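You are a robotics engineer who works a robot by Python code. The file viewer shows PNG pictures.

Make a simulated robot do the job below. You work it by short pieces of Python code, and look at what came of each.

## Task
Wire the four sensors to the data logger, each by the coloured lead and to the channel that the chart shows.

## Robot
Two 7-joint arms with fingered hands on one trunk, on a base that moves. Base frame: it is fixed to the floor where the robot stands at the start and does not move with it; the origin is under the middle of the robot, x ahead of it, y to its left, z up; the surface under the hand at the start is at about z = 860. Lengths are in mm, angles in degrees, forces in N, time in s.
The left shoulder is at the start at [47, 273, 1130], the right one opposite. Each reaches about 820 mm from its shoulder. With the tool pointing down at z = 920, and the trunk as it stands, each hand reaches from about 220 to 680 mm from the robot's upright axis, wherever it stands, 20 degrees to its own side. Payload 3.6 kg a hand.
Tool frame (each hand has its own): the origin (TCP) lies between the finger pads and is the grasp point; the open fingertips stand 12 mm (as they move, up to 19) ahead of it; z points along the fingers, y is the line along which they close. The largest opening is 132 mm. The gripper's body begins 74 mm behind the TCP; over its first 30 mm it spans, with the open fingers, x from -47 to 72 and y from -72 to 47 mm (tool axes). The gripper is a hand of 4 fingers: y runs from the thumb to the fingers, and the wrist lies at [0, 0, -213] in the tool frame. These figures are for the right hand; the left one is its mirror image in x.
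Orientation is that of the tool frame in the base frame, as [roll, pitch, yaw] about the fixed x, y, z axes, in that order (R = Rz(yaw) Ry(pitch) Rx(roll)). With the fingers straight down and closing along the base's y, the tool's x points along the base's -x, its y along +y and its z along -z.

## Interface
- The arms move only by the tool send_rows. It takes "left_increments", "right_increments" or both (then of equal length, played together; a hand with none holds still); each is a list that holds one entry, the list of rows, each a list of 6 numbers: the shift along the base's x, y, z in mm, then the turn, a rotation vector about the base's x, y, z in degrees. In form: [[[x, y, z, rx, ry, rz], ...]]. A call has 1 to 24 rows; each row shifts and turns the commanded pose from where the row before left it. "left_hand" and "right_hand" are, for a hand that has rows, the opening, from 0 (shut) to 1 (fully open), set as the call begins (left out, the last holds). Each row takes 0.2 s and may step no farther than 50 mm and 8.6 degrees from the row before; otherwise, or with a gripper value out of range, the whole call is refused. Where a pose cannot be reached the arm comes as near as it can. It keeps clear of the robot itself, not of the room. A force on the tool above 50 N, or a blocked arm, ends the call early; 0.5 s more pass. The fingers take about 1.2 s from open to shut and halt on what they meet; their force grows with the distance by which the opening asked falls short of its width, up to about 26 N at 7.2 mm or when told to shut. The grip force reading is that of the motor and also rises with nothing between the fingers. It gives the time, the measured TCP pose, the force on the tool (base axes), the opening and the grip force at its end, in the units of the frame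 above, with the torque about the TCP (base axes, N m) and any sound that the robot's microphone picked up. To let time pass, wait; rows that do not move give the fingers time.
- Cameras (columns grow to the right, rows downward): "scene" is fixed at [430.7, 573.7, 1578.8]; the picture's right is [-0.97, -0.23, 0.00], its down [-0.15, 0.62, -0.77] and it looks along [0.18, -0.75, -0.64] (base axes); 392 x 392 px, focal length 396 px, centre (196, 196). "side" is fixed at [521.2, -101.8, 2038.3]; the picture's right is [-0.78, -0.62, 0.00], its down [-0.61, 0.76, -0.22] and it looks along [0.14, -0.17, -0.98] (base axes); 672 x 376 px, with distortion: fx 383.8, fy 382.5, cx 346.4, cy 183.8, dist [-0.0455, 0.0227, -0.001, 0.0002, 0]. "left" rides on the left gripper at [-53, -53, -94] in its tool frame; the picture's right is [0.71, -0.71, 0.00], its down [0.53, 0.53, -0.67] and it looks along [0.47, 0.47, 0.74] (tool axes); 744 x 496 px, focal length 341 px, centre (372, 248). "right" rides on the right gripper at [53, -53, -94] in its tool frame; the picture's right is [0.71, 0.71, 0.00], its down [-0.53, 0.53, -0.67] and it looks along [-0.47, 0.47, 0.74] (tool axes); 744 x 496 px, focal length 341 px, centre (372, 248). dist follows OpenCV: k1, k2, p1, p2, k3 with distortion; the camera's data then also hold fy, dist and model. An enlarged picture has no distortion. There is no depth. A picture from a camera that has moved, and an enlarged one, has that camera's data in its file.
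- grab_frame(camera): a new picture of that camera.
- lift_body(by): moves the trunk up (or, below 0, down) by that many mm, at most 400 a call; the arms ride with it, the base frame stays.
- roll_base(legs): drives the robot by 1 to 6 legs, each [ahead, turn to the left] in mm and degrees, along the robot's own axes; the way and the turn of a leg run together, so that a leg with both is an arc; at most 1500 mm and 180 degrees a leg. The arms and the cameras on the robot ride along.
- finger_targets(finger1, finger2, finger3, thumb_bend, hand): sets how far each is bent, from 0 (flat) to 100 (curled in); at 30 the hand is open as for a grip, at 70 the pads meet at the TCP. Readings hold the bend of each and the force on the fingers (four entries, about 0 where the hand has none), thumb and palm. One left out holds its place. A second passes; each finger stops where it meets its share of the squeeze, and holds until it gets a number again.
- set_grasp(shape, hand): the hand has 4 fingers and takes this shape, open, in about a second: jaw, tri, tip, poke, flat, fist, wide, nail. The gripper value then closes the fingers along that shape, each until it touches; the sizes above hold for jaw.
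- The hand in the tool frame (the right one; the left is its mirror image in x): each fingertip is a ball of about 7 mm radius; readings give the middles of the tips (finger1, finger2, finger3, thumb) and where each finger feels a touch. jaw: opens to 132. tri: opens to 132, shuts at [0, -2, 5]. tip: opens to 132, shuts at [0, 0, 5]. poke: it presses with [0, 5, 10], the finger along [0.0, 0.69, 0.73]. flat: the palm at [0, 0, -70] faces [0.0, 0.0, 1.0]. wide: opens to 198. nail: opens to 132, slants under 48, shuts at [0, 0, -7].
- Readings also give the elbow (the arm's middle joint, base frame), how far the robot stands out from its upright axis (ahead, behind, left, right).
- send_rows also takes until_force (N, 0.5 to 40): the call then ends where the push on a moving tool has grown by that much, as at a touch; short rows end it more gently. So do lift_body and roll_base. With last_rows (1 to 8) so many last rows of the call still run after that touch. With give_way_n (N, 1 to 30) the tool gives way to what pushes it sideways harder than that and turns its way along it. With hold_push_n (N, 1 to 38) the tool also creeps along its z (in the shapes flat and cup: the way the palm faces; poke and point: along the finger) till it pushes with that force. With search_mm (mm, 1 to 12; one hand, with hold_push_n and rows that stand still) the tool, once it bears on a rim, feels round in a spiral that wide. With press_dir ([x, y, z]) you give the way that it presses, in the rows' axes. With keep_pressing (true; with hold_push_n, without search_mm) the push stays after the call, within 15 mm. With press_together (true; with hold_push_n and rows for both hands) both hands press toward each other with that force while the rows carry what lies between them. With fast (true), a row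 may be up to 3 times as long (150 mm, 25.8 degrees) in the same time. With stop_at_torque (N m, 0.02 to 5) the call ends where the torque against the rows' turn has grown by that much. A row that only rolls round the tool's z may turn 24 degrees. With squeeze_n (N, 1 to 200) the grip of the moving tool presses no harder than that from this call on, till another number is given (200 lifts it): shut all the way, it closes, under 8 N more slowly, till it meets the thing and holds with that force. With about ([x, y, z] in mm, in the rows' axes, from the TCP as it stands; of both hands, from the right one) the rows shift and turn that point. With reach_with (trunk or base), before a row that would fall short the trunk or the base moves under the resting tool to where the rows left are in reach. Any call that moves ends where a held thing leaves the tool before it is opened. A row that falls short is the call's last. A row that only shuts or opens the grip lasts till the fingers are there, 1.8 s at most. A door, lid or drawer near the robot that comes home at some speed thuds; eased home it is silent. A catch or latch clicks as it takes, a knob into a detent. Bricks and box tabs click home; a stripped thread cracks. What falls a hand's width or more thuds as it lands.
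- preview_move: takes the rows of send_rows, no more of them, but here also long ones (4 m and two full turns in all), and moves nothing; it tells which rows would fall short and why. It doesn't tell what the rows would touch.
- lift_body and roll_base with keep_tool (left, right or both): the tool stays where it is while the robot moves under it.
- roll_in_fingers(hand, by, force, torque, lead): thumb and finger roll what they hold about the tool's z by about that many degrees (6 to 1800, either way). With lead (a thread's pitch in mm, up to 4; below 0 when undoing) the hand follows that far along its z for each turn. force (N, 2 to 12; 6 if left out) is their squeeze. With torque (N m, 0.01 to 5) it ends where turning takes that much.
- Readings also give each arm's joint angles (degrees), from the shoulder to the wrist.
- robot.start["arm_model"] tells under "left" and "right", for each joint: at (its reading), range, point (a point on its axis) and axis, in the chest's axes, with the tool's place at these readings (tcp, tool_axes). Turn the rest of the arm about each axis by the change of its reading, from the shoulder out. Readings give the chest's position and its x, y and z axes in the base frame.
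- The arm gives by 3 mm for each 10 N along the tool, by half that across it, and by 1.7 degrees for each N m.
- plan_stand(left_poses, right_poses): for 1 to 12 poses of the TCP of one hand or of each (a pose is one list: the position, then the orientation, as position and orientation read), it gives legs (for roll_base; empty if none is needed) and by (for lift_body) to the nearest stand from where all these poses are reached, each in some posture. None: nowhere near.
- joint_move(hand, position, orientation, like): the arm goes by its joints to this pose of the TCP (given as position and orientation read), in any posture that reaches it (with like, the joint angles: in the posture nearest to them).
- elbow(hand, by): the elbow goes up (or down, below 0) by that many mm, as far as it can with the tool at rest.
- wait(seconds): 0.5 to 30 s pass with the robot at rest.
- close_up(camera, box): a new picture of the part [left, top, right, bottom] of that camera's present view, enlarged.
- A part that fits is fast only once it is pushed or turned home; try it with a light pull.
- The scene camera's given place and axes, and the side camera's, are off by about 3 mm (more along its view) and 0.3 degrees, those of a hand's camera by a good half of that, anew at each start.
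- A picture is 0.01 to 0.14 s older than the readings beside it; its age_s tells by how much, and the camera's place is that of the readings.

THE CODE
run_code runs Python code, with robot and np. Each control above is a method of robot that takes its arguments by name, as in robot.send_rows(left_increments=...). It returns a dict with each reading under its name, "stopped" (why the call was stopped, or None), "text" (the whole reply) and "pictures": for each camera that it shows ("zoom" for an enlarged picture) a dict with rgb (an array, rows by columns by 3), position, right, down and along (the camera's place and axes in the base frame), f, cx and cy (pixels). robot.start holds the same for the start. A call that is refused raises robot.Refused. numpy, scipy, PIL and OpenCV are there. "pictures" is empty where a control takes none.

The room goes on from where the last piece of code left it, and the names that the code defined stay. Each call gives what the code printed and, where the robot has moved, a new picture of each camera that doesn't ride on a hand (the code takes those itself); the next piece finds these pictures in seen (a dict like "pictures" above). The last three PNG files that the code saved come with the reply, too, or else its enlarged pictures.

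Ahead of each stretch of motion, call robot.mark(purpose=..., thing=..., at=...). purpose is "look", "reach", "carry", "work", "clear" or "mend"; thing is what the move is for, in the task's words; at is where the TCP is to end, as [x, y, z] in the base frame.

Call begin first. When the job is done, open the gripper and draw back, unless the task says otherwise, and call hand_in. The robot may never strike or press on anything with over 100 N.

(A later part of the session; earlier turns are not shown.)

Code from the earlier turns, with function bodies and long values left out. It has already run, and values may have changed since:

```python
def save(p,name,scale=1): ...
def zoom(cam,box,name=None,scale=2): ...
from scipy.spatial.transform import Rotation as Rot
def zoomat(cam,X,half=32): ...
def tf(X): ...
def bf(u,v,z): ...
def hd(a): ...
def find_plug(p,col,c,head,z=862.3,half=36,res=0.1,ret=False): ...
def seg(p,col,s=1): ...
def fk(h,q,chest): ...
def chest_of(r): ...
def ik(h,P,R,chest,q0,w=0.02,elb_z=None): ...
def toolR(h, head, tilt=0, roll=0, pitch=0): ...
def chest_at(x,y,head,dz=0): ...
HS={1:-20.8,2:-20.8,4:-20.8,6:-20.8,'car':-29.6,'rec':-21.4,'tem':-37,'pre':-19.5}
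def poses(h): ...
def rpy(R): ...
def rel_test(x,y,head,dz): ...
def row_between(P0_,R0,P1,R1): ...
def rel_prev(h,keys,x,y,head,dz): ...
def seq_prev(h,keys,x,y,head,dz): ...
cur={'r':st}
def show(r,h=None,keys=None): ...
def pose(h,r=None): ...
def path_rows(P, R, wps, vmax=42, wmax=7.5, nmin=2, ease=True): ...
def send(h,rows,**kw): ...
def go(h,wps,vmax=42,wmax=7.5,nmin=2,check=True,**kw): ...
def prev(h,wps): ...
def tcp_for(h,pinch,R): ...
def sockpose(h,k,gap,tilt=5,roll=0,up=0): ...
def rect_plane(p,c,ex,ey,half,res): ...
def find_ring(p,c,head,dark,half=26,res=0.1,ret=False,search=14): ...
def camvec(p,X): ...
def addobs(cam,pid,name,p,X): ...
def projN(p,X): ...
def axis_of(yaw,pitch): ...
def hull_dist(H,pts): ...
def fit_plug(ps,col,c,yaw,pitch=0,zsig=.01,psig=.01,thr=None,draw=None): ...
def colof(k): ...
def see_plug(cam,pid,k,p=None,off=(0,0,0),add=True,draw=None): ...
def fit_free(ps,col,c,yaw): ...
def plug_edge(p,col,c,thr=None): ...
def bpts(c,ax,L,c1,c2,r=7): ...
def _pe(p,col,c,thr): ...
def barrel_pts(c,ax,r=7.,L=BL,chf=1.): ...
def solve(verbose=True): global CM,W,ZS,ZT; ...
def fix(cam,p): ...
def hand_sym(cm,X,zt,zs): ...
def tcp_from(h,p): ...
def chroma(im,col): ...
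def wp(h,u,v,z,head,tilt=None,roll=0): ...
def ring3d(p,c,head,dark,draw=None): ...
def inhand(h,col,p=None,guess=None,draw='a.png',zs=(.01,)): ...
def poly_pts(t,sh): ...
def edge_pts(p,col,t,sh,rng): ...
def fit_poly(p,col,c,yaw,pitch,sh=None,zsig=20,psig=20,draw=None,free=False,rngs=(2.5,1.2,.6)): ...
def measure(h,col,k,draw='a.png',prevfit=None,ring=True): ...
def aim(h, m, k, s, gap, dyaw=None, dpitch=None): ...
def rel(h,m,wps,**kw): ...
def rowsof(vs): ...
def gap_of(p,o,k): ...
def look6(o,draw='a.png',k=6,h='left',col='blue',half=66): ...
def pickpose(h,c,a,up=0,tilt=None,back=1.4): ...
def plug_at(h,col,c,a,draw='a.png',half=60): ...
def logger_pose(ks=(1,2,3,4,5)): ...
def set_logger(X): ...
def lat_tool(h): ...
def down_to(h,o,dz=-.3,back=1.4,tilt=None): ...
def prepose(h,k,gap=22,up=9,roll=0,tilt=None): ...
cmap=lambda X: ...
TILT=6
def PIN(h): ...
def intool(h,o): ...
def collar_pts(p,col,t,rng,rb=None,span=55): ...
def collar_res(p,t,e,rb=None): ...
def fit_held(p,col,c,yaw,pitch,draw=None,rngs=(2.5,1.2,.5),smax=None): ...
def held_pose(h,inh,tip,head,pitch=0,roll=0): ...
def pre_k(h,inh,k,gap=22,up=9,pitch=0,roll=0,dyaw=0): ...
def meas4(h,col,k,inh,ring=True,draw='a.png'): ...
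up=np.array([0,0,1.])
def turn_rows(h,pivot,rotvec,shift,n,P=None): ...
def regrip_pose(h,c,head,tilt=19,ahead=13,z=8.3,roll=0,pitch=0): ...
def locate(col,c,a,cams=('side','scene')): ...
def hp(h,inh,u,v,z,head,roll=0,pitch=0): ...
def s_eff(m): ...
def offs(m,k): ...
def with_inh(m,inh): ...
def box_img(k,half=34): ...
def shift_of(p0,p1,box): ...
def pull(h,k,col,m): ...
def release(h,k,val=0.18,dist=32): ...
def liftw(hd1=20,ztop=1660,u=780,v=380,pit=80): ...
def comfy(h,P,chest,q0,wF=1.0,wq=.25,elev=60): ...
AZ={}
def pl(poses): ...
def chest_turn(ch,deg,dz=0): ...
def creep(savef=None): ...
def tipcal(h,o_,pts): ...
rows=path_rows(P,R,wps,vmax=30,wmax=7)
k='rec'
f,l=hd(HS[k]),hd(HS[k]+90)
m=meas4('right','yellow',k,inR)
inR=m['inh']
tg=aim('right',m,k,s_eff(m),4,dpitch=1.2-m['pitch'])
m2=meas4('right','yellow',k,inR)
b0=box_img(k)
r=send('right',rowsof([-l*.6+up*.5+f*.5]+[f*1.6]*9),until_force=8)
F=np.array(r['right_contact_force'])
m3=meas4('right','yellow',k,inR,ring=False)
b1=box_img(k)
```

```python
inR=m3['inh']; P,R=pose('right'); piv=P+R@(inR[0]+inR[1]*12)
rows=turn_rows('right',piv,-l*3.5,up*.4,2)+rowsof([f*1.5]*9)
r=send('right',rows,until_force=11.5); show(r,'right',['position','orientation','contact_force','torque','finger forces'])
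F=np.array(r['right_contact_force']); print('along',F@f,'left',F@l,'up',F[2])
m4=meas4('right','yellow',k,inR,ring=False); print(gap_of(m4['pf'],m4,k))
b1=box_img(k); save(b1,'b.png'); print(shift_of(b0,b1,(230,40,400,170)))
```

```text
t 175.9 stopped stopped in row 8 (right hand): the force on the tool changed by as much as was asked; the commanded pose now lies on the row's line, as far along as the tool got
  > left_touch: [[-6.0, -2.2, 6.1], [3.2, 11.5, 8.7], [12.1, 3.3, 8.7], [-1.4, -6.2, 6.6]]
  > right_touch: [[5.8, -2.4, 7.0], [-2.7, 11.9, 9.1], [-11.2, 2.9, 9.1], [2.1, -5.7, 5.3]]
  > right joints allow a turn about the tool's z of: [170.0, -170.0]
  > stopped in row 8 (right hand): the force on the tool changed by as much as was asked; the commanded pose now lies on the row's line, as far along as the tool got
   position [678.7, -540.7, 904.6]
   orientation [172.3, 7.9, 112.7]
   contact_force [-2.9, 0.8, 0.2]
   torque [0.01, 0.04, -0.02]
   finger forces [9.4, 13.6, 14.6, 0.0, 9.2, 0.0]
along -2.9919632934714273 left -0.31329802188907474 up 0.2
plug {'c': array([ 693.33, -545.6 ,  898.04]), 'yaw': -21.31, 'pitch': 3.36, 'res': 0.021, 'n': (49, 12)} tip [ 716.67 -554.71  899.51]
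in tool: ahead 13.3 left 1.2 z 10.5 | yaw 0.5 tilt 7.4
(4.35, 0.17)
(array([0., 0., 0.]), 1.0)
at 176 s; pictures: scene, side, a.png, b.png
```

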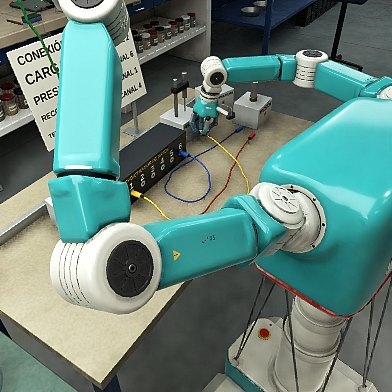

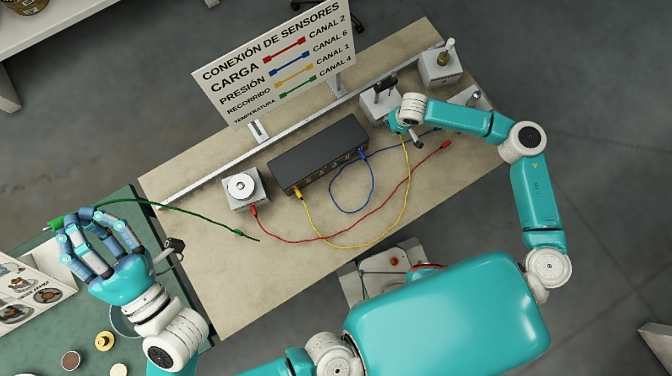

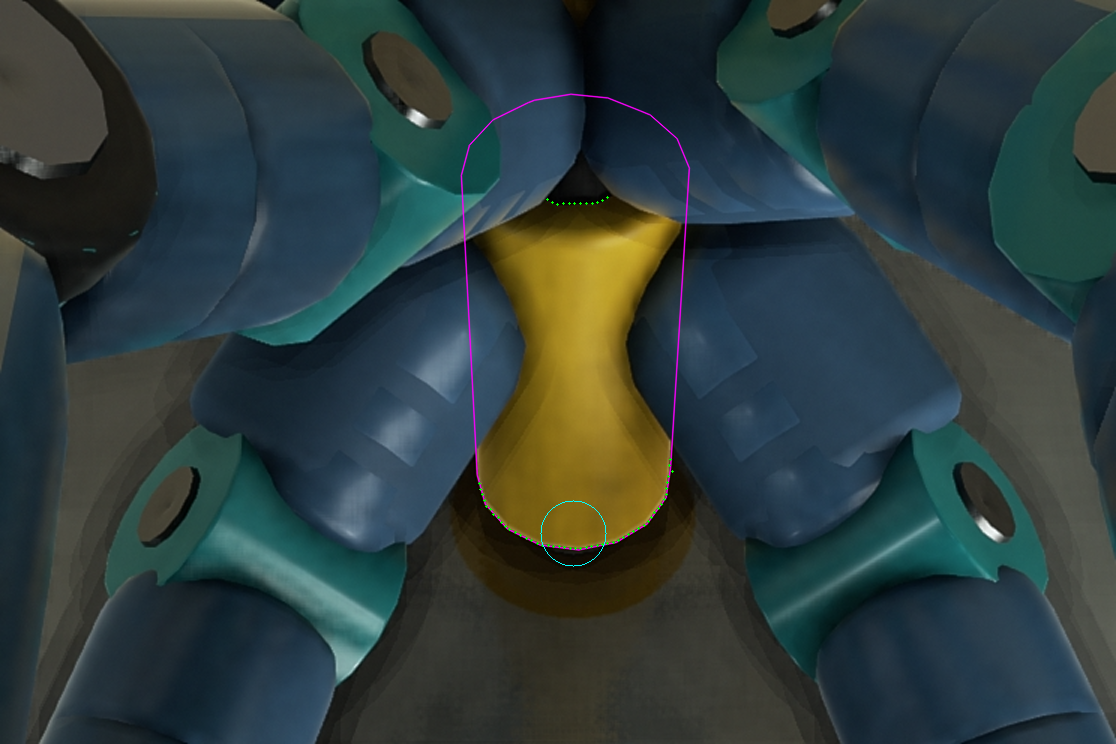

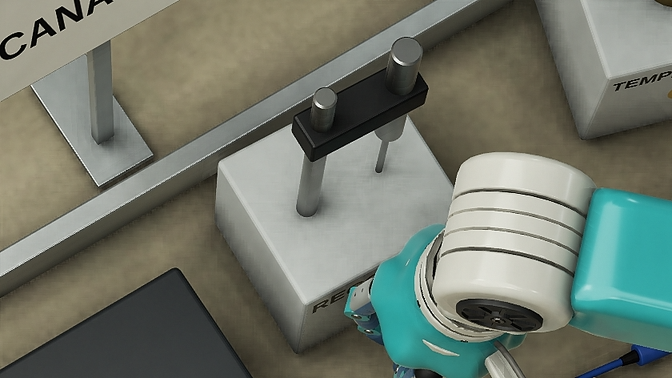

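```python
r=send('right',rowsof([up*1.3+f*.5]+[f*1.5]*10),until_force=14); show(r,'right',['position','orientation','contact_force','torque','finger forces'])
F=np.array(r['right_contact_force']); print('along',F@f,'left',F@l,'up',F[2])
m5=meas4('right','yellow',k,m4['inh'],ring=False); print(gap_of(m5['pf'],m5,k))
b1=box_img(k); save(b1,'b.png'); print(shift_of(b0,b1,(230,40,400,170)))
```

```text
t 178.2 stopped stopped in row 9 (right hand): the force on the tool changed by as much as was asked; the commanded pose now lies on the row's line, as far along as the tool got
  > left_touch: [[-7.4, -2.2, 6.5], [2.0, 12.6, 8.2], [12.6, 3.3, 9.1], [-2.6, -6.4, 7.1]]
  > right_touch: [[6.1, -1.8, 6.9], [-3.2, 12.1, 8.1], [-13.2, 3.4, 9.7], [1.6, -6.0, 6.0]]
  > right joints allow a turn about the tool's z of: [170.0, -170.0]
  > heard: snap
  > stopped in row 9 (right hand): the force on the tool changed by as much as was asked; the commanded pose now lies on the row's line, as far along as the tool got
   position [683.1, -542.6, 905.4]
   orientation [173.0, 7.7, 112.7]
   contact_force [-5.7, 0.0, 1.7]
   torque [-0.01, 0.05, -0.02]
   finger forces [9.4, 13.5, 15.8, 0.1, 9.1, 0.1]
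along -5.307018150416411 left -2.079797670724433 up 1.7
plug {'c': array([ 697.4 , -548.36,  899.54]), 'yaw': -21.8, 'pitch': 2.32, 'res': 0.015, 'n': (49, 11)} tip [ 720.68 -557.67  900.56]
in tool: ahead 12.7 left 1.1 z 10.2 | yaw 0.3 tilt 8.0
(0.4, 0.15)
(array([0., 0., 0.]), 1.0)
at 180 s; pictures: scene, side, a.png, b.png
```

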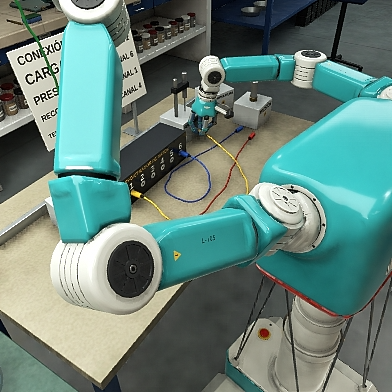

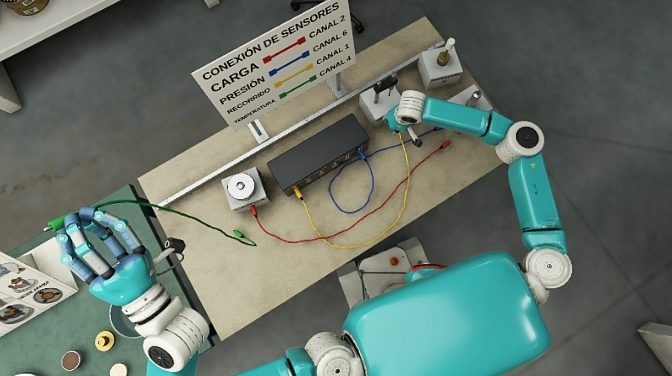

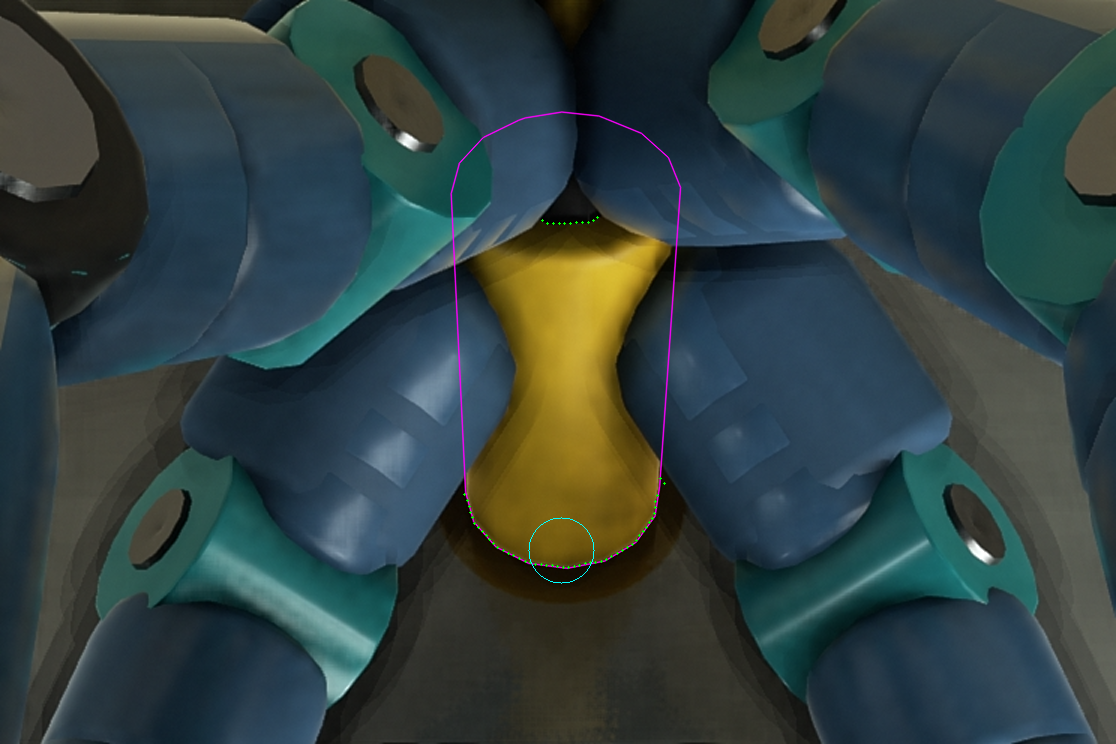

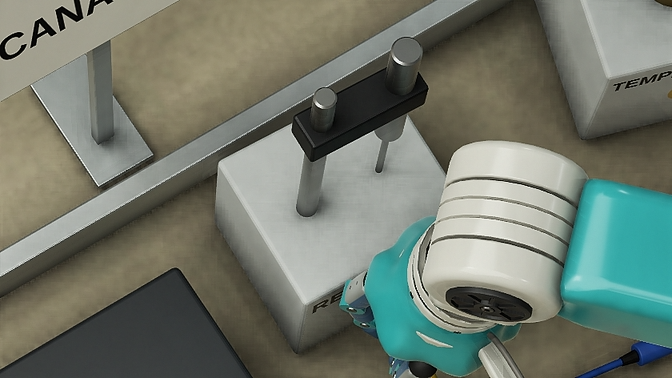

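```python
print(cur['r']['left_position'])
m6=pull('right',k,'yellow',m5); creep(); print(cur['r']['left_position'])
lo=locate('red',W['redR'],AZ['redR'],cams=('side',))
save(zoom('side',[200,40,540,300]),'b.png',2)
```

```text
[836.9, 74.1, 1542.7]
t 180.7 stopped None
  > left_mean force: [-0.19, -0.22, -0.38]
  > left_touch: [[-7.5, -2.2, 5.5], [3.3, 13.4, 8.0], [12.1, 2.3, 8.4], [-2.0, -6.3, 6.7]]
  > right_mean force: [5.86, -1.48, 0.37]
  > right_touch: [[6.1, -2.3, 7.4], [-3.2, 12.2, 10.1], [-11.4, 3.1, 9.3], [1.9, -6.0, 5.8]]
  > right joints allow a turn about the tool's z of: [170.0, -170.0]
   position [682.5, -543.1, 905.4]
   finger forces [9.3, 12.4, 11.2, 0.0, 10.0, 0.1]
pull 5.996004721774093
plug {'c': array([ 697.86, -548.6 ,  899.39]), 'yaw': -20.85, 'pitch': 2.55, 'res': 0.016, 'n': (49, 10)} tip [ 721.29 -557.53  900.51]
in tool: ahead 13.6 left 1.3 z 10.6 | yaw 1.1 tilt 8.2
(0.45, 0.15)
green creep px (9 px/mm) 0 0 1.0 forces [9.1, 12.7, 12.0, 0.1, 9.9, 0.0] [[-7.5, -2.2, 5.5], [3.3, 13.4, 8.0], [12.1, 2.3, 8.4], [-2.0, -6.3, 6.7]]
[838.9, 72.0, 1541.8]
side [ 520.72 -607.53  866.7 ] -106.6 len 31.2
at 181 s; pictures: scene, side, a.png, b.png
```

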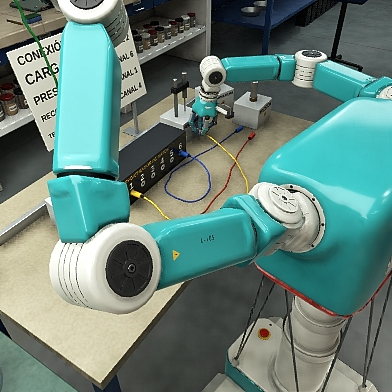

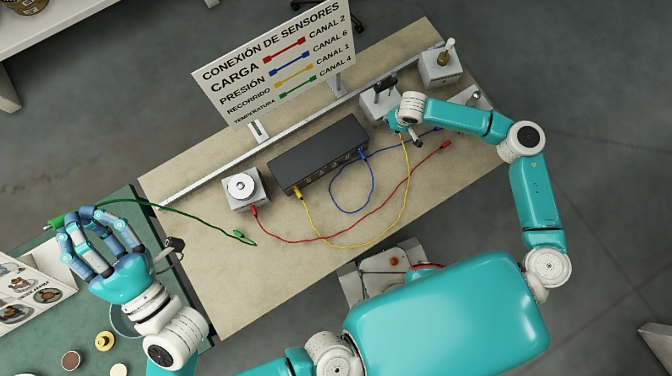

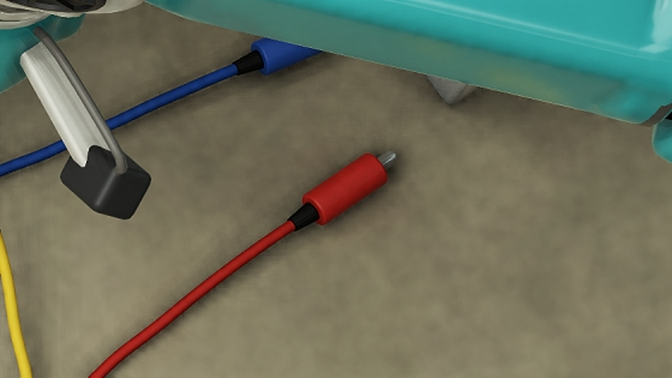

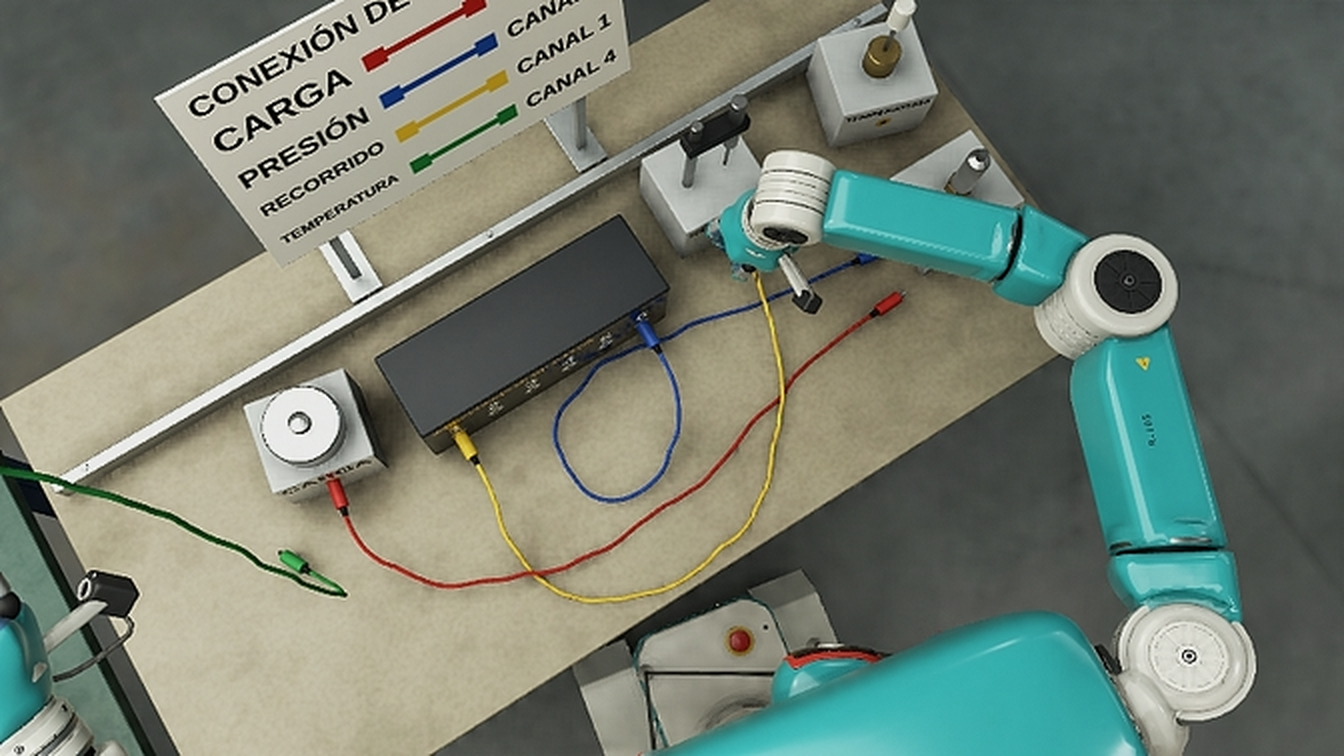

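```python
W['redR']=np.array([520.7,-607.6,866.7]); AZ['redR']=-106.4
hv=pickpose('right',W['redR'],AZ['redR'],up=19,back=2.2)
wm=wp('right',770,-325,950,-40,8); hv2=(hv[0]+bf(8,6,0)+up*20,toolR('right',AZ['redR']+8,TILT))
P,R=pose('right'); t=prev('right',[(P-R[:,2]*32-f*7,R),wm,hv2,hv]); print(t)
if 'every row' in t:
    r=release('right',k,val=.27); show(r,'right',['position','contact_force','finger forces'])
    save(zoomat('right',W[k]-f*12,70),'b.png')
    robot.mark(purpose='reach',thing='red lead, right plug',at=[float(x) for x in pickpose('right',W['redR'],AZ['redR'],back=2.2)[0]])
    r=go('right',[wm,hv2,hv]); show(r,'right',['position','orientation','contact_force','joint angles'])
    o=plug_at('right','red',W['redR'],AZ['redR']); x=intool('right',o)
```

```text
every row is in reach
t 182.1 stopped None
  > left_touch: [[-7.1, -2.2, 6.3], [3.5, 13.3, 8.4], [11.8, 3.2, 9.1], [-2.1, -6.4, 7.3]]
  > right joints allow a turn about the tool's z of: [170.0, -170.0]
   position [668.7, -536.9, 936.5]
   contact_force [-0.5, 0.7, -0.2]
   finger forces [0.0, 0.0, 0.1, 0.0, 0.0, 0.0]
t 184.9 stopped None
  > left_touch: [[-7.2, -1.8, 6.0], [2.4, 12.5, 8.5], [11.7, 3.3, 9.1], [-1.3, -6.7, 6.6]]
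  > right joints allow a turn about the tool's z of: [80.0, -260.0]
   position [520.8, -594.6, 893.3]
   orientation [175.7, 4.4, 28.2]
   contact_force [0.5, 0.1, 0.0]
   joint angles [74.7, 59.7, -65.4, 104.9, 84.6, -94.6, 91.5]
{'c': array([ 521.55, -604.59,  865.44]), 'yaw': -106.76, 'pitch': -1.39, 'res': 0.026, 'n': 199} moved [ 0.85  3.01 -1.26]
in tool: ahead 8.1 left 3.3 z 29.8 | yaw -0.0 tilt 7.5
at 185 s; pictures: scene, side, b.png, a.png
```

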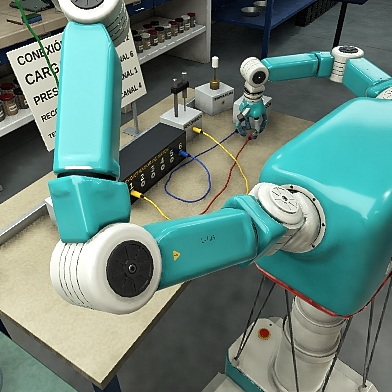

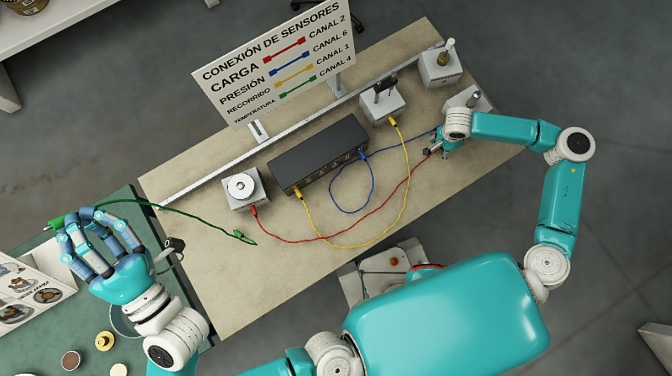

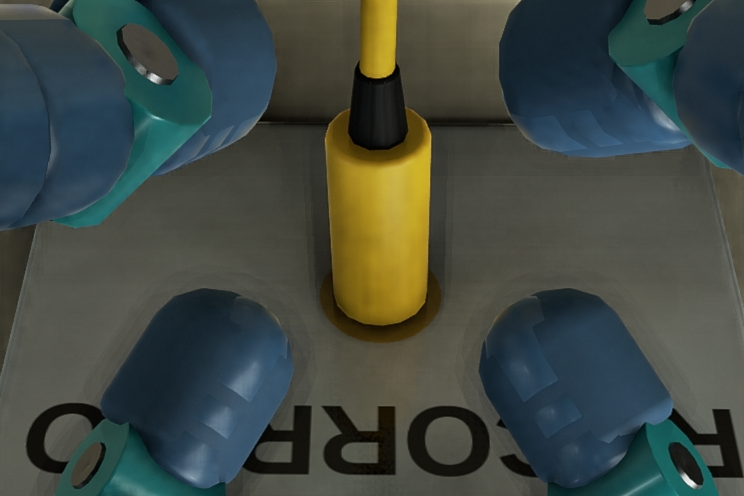

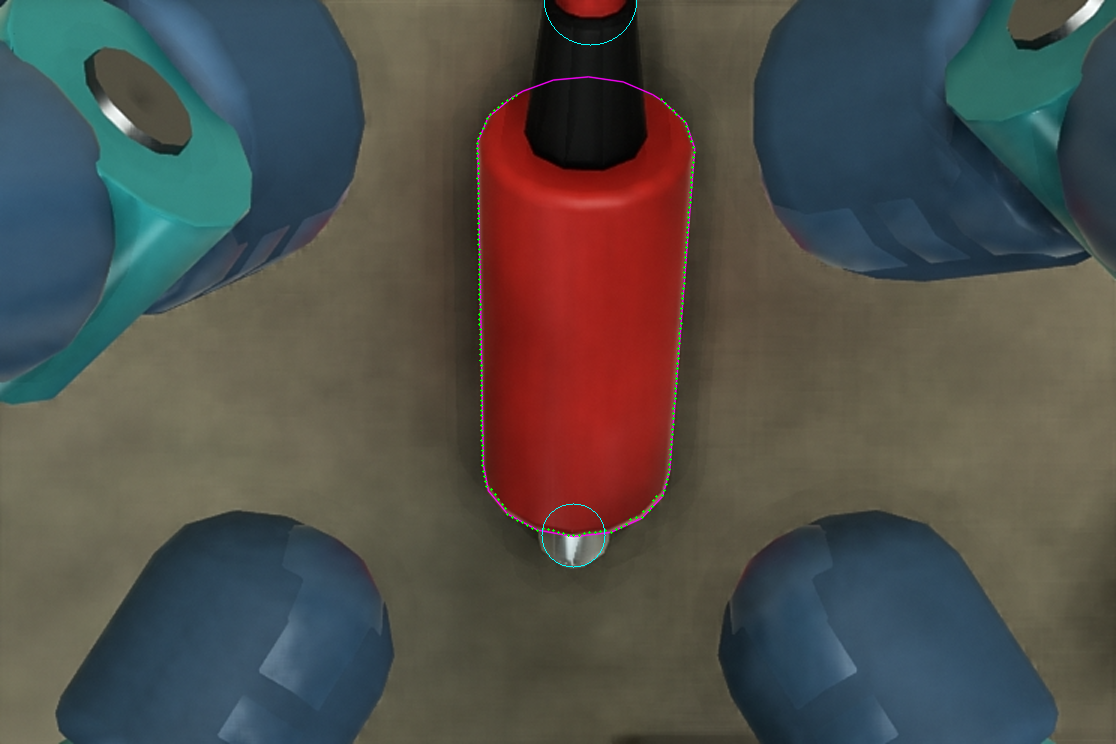

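```python
r=down_to('right',o,dz=.1,back=2.2); show(r,'right',['position','orientation','contact_force','finger forces'])
o2=plug_at('right','red',o['c'],o['yaw']); x=intool('right',o2)
```

```text
to [ 524.62 -589.7   873.73]
t 185.8 stopped None
  > left_touch: [[-6.6, -2.3, 5.7], [2.4, 11.8, 7.8], [11.7, 2.8, 9.2], [-1.5, -5.6, 6.9]]
  > right_touch: [[23.1, -4.2, 11.6], -, -, [3.8, -25.7, 11.8]]
  > right joints allow a turn about the tool's z of: [80.0, -260.0]
   position [526.1, -591.4, 873.5]
   orientation [175.7, 3.9, 28.4]
   contact_force [-0.7, 0.5, 2.7]
   finger forces [0.5, 0.0, 0.0, 0.0, 2.3, 0.0]
{'c': array([ 520.86, -605.08,  866.61]), 'yaw': -106.78, 'pitch': -1.5, 'res': 0.03, 'n': 187} moved [-0.69 -0.49  1.18]
in tool: ahead 14.5 left 0.1 z 10.6 | yaw -0.1 tilt 7.4
at 186 s; pictures: scene, side, a.png
```

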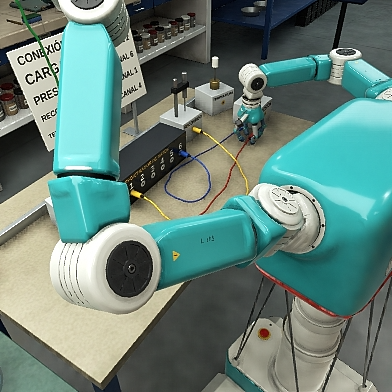

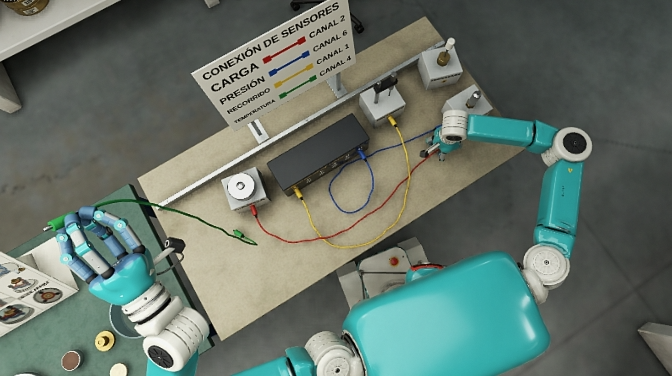

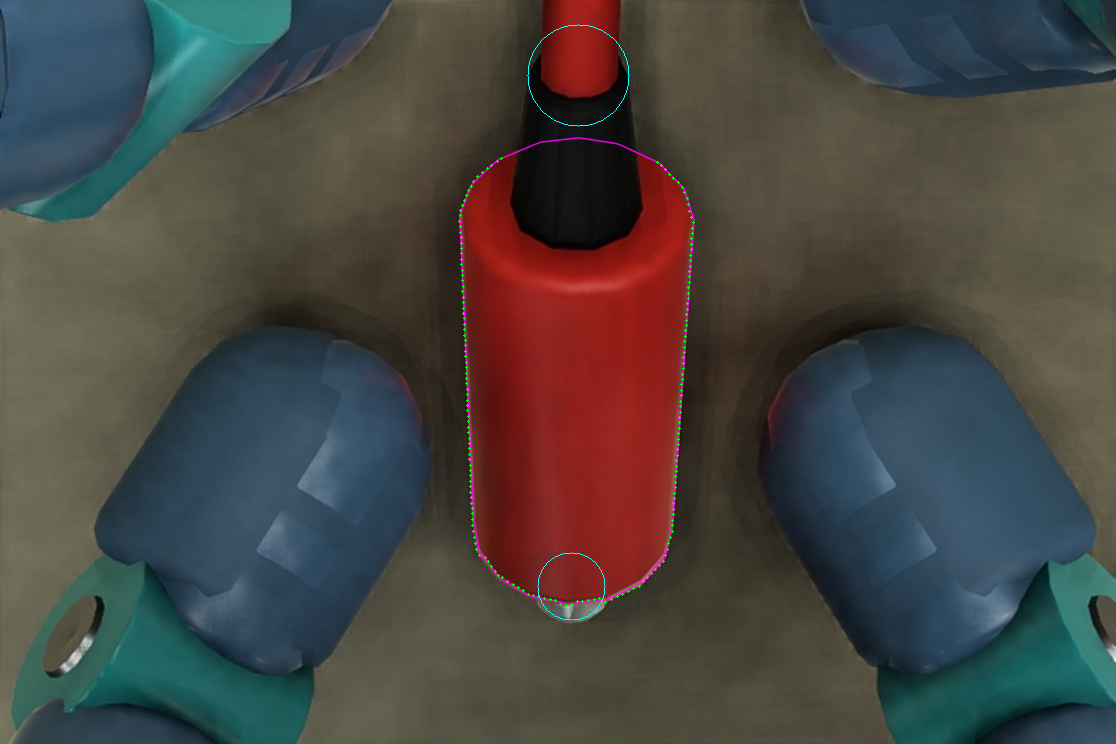

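```python
r=send('right',rowsof([up*.3-hd(o2['yaw']+90)*1.0]+[[0,0,0]]*5),right_hand=0,squeeze_n=12); show(r,'right',['position','contact_force','grasp_force','finger forces','fingertips'])
mg=meas4('right','red',2,x,ring=False); inR=mg['inh']; print(tf(mg['tip']))
BC=np.array([249.1,-135,0.])
def turned(w,deg):
    D=Rot.from_rotvec([0,0,np.radians(deg)]).as_matrix(); return BC+D@(w[0]-BC),D@w[1]
for th in(5,10,13,16,20):
    ws=[hp('right',inR,705,-410,890,-84),hp('right',inR,750,-330,950,-50),hp('right',inR,750,-220,955,-10)]+[turned(w,-th) for w in(hp('right',inR,775,10,930,10),pre_k('right',inR,2,22,9),pre_k('right',inR,2,-20,0,pitch=1),regrip_pose('right',W[2]-hd(HS[2])*8,HS[2]))]
    print(th,prev('right',ws)[:200])
```

```text
t 187.5 stopped None
  > left_mean force: [0.03, -0.02, -0.19]
  > left_touch: [[-7.2, -2.3, 6.6], [3.7, 12.3, 8.1], [12.1, 2.7, 9.3], [-1.9, -6.3, 7.1]]
  > right_mean force: [0.14, 0.1, 1.88]
  > right_touch: [[6.4, -2.7, 5.9], [-1.9, 11.4, 6.7], [-12.7, 2.2, 6.8], [3.3, -6.3, 5.7]]
  > right joints allow a turn about the tool's z of: [80.0, -260.0]
   position [524.1, -590.8, 874.9]
   contact_force [0.8, -0.4, 1.6]
   grasp_force 11.6
   finger forces [8.1, 13.0, 12.5, 0.1, 8.1, 0.0]
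   fingertips [[10.3, 0.3, 4.9], [-0.4, 14.2, 5.4], [-13.8, -0.4, 4.9], [-0.1, -10.5, 5.8]]
plug {'c': array([ 521.88, -603.28,  868.12]), 'yaw': -106.04, 'pitch': -2.28, 'res': 0.038, 'n': (54, 21)} tip [ 514.95 -627.38  867.12]
in tool: ahead 13.3 left 1.5 z 9.6 | yaw 0.6 tilt 8.3
[ 700.63 -409.76  867.12]
5 right hand would fall short: row 6, 7 (row 6: the arm would meet the robot's body; short by 24.0 mm and 1.0 degrees; another posture of the arm reaches the last pose; with reach_with the robot looks f
10 every row is in reach
13 every row is in reach
16 every row is in reach
20 every row is in reach
at 188 s; pictures: scene, side, a.png
```

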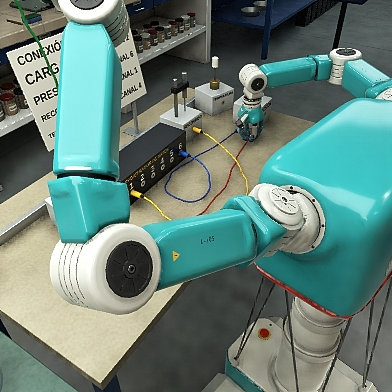

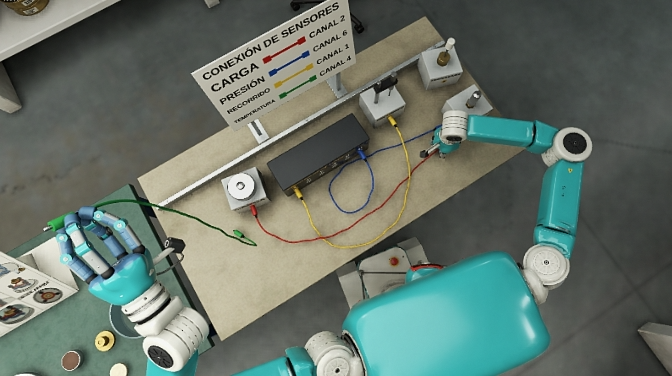

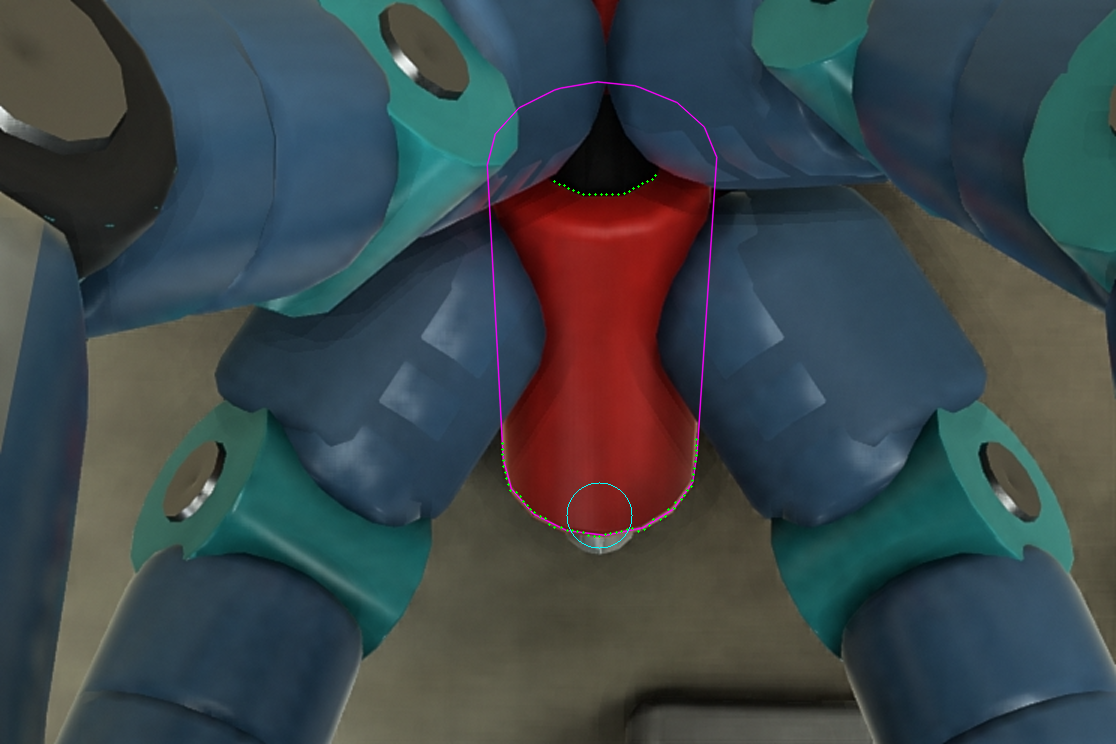

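```python
k=2; f,l=hd(HS[k]),hd(HS[k]+90)
robot.mark(purpose='carry',thing='red lead to channel 2',at=[float(x) for x in pre_k('right',inR,k,0,0)[0]])
r=go('right',[hp('right',inR,704,-408,890,-84),hp('right',inR,755,-335,945,-52),hp('right',inR,752,-200,955,-10)],vmax=32); show(r,'right',['position','contact_force','finger forces'])
r=robot.roll_base(legs=[[0,13]],keep_tool='left'); show(r,'right',['position','orientation','contact_force','finger forces','joint angles']); print(r['robot x, y, heading'],r['left_position'],r['left_joint angles']); creep()
save(zoom('side',[200,40,540,300]),'b.png',2)
save(robot.grab_frame(camera='right')['pictures']['right'],'c.png',1.5)
```

```text
t 190.2 stopped None
  > left_touch: [[-6.8, -2.5, 5.3], [2.8, 13.0, 8.5], [11.9, 2.4, 9.2], [-2.3, -6.3, 6.9]]
  > right_touch: [[6.2, -2.7, 7.1], [-2.9, 11.6, 8.0], [-12.0, 2.8, 7.9], [3.7, -7.2, 5.6]]
  > right joints allow a turn about the tool's z of: [140.0, -200.0]
   position [603.2, -428.2, 963.2]
   contact_force [-0.7, 0.4, -0.2]
   finger forces [8.3, 12.2, 12.1, 0.1, 7.9, 0.0]
t 193.2 stopped None
  > left_touch: [[-7.4, -2.6, 5.7], [3.1, 13.5, 8.3], [12.1, 2.6, 8.5], [-1.6, -5.3, 6.9]]
  > right_touch: [[6.0, -2.8, 7.0], [-3.1, 12.3, 8.3], [-11.5, 2.6, 8.5], [1.4, -5.8, 6.8]]
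   position [660.5, -341.9, 961.3]
   orientation [174.1, 5.7, 117.2]
   contact_force [-0.3, -0.9, 0.1]
   finger forces [8.4, 12.2, 12.4, 0.1, 7.9, 0.0]
   joint angles [90.1, 36.5, -65.5, 100.4, 86.1, -95.6, 37.3]
[248.2, -142.6, -16.7] [837.7, 74.4, 1540.2] [110.5, 90.2, -53.2, 99.9, -139.8, 44.8, -124.1]
green creep px (9 px/mm) 0 2 0.99 forces [8.9, 12.8, 12.4, 0.0, 9.9, 0.0] [[-7.4, -2.6, 5.7], [3.1, 13.5, 8.3], [12.1, 2.6, 8.5], [-1.6, -5.3, 6.9]]
at 193 s; pictures: scene, side, b.png, c.png
```

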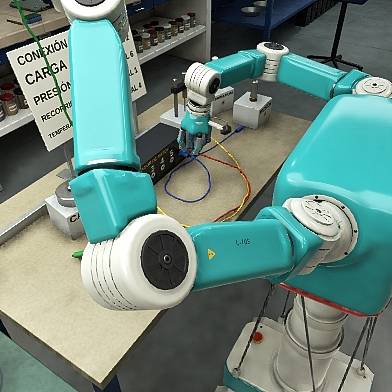

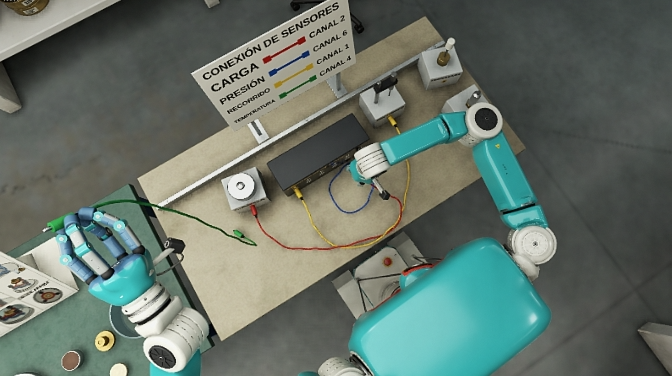

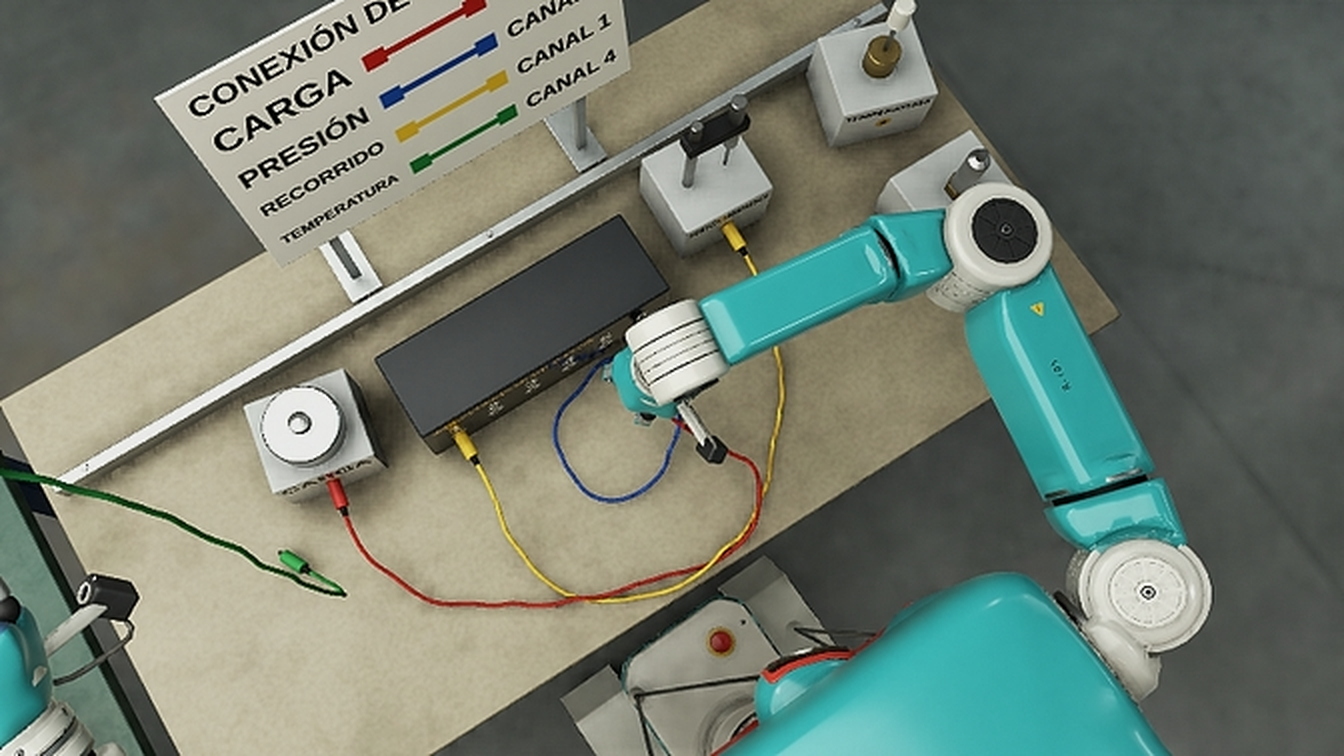

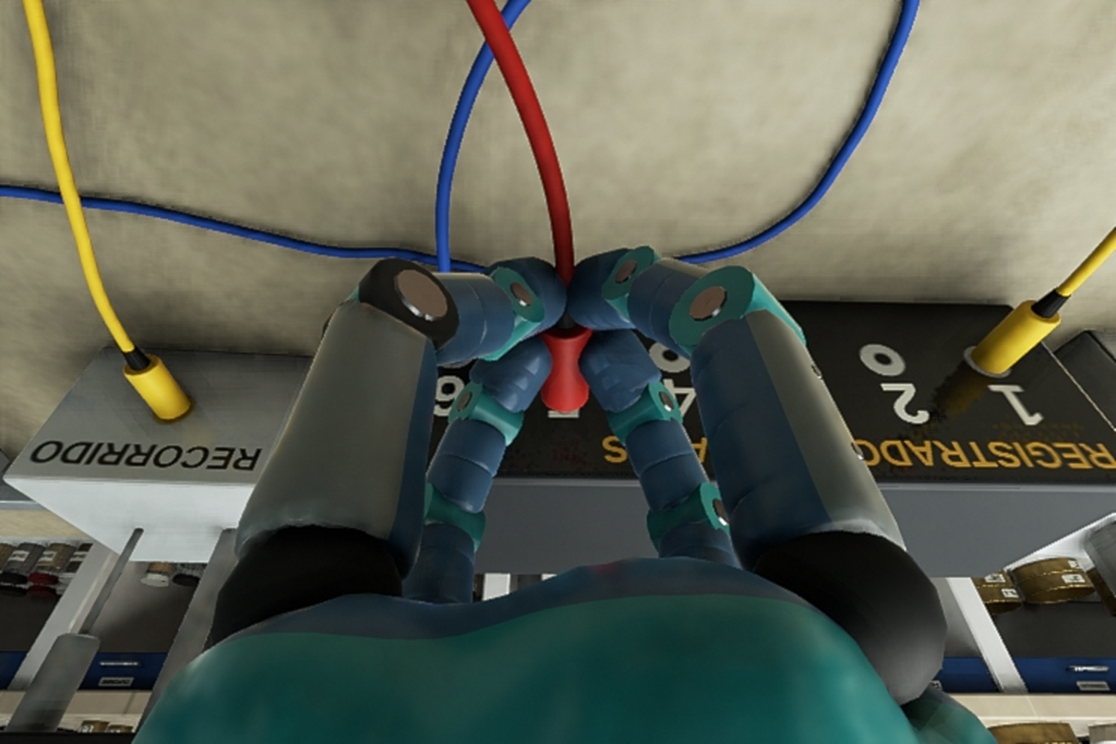

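```python
BC=np.array([248.2,-142.6,0.])
r=go('right',[hp('right',inR,780,10,935,6),pre_k('right',inR,k,22,9,pitch=1)],vmax=30); show(r,'right',['position','orientation','contact_force','finger forces','joint angles'])
m=meas4('right','red',k,inR); offs(m,k); offs(with_inh(m,inR),k)
save(zoom('side',[200,40,540,300]),'b.png',2)
```

```text
t 194.8 stopped None
  > left_touch: [[-7.5, -1.8, 5.7], [3.6, 13.0, 7.9], [11.4, 3.2, 9.2], [-1.9, -5.1, 6.9]]
  > right_touch: [[6.1, -1.6, 6.9], [-2.5, 12.0, 8.5], [-12.1, 3.1, 7.6], [1.9, -6.7, 7.1]]
  > right joints allow a turn about the tool's z of: [150.0, -210.0]
   position [721.3, -212.6, 915.2]
   orientation [173.6, 6.8, 114.7]
   contact_force [-0.4, 0.5, -0.1]
   finger forces [8.4, 12.4, 12.4, 0.1, 7.7, 0.0]
   joint angles [94.5, 9.7, -70.4, 70.7, 79.2, -91.0, 36.9]
plug {'c': array([ 736.45, -216.19,  907.66]), 'yaw': -19.44, 'pitch': -0.27, 'res': 0.016, 'n': (49, 22)} tip [ 760.12 -224.55  907.54]
in tool: ahead 13.8 left 1.4 z 10.9 | yaw 0.7 tilt 9.6
socket by size [ 777.86 -231.95  899.65] ahead 19.19 left -1.14 up -7.89
socket on plane [ 779.03 -232.36  898.86] ahead 20.42 left -1.14 up -8.69
ring r (np.float64(9.074064195259933), 0.025207973407862738)
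to go: ahead 18.51 left -1.13 up -7.46
to go: ahead 19.19 left -1.18 up -9.18
at 195 s; pictures: scene, side, a.png, c.png, b.png
```

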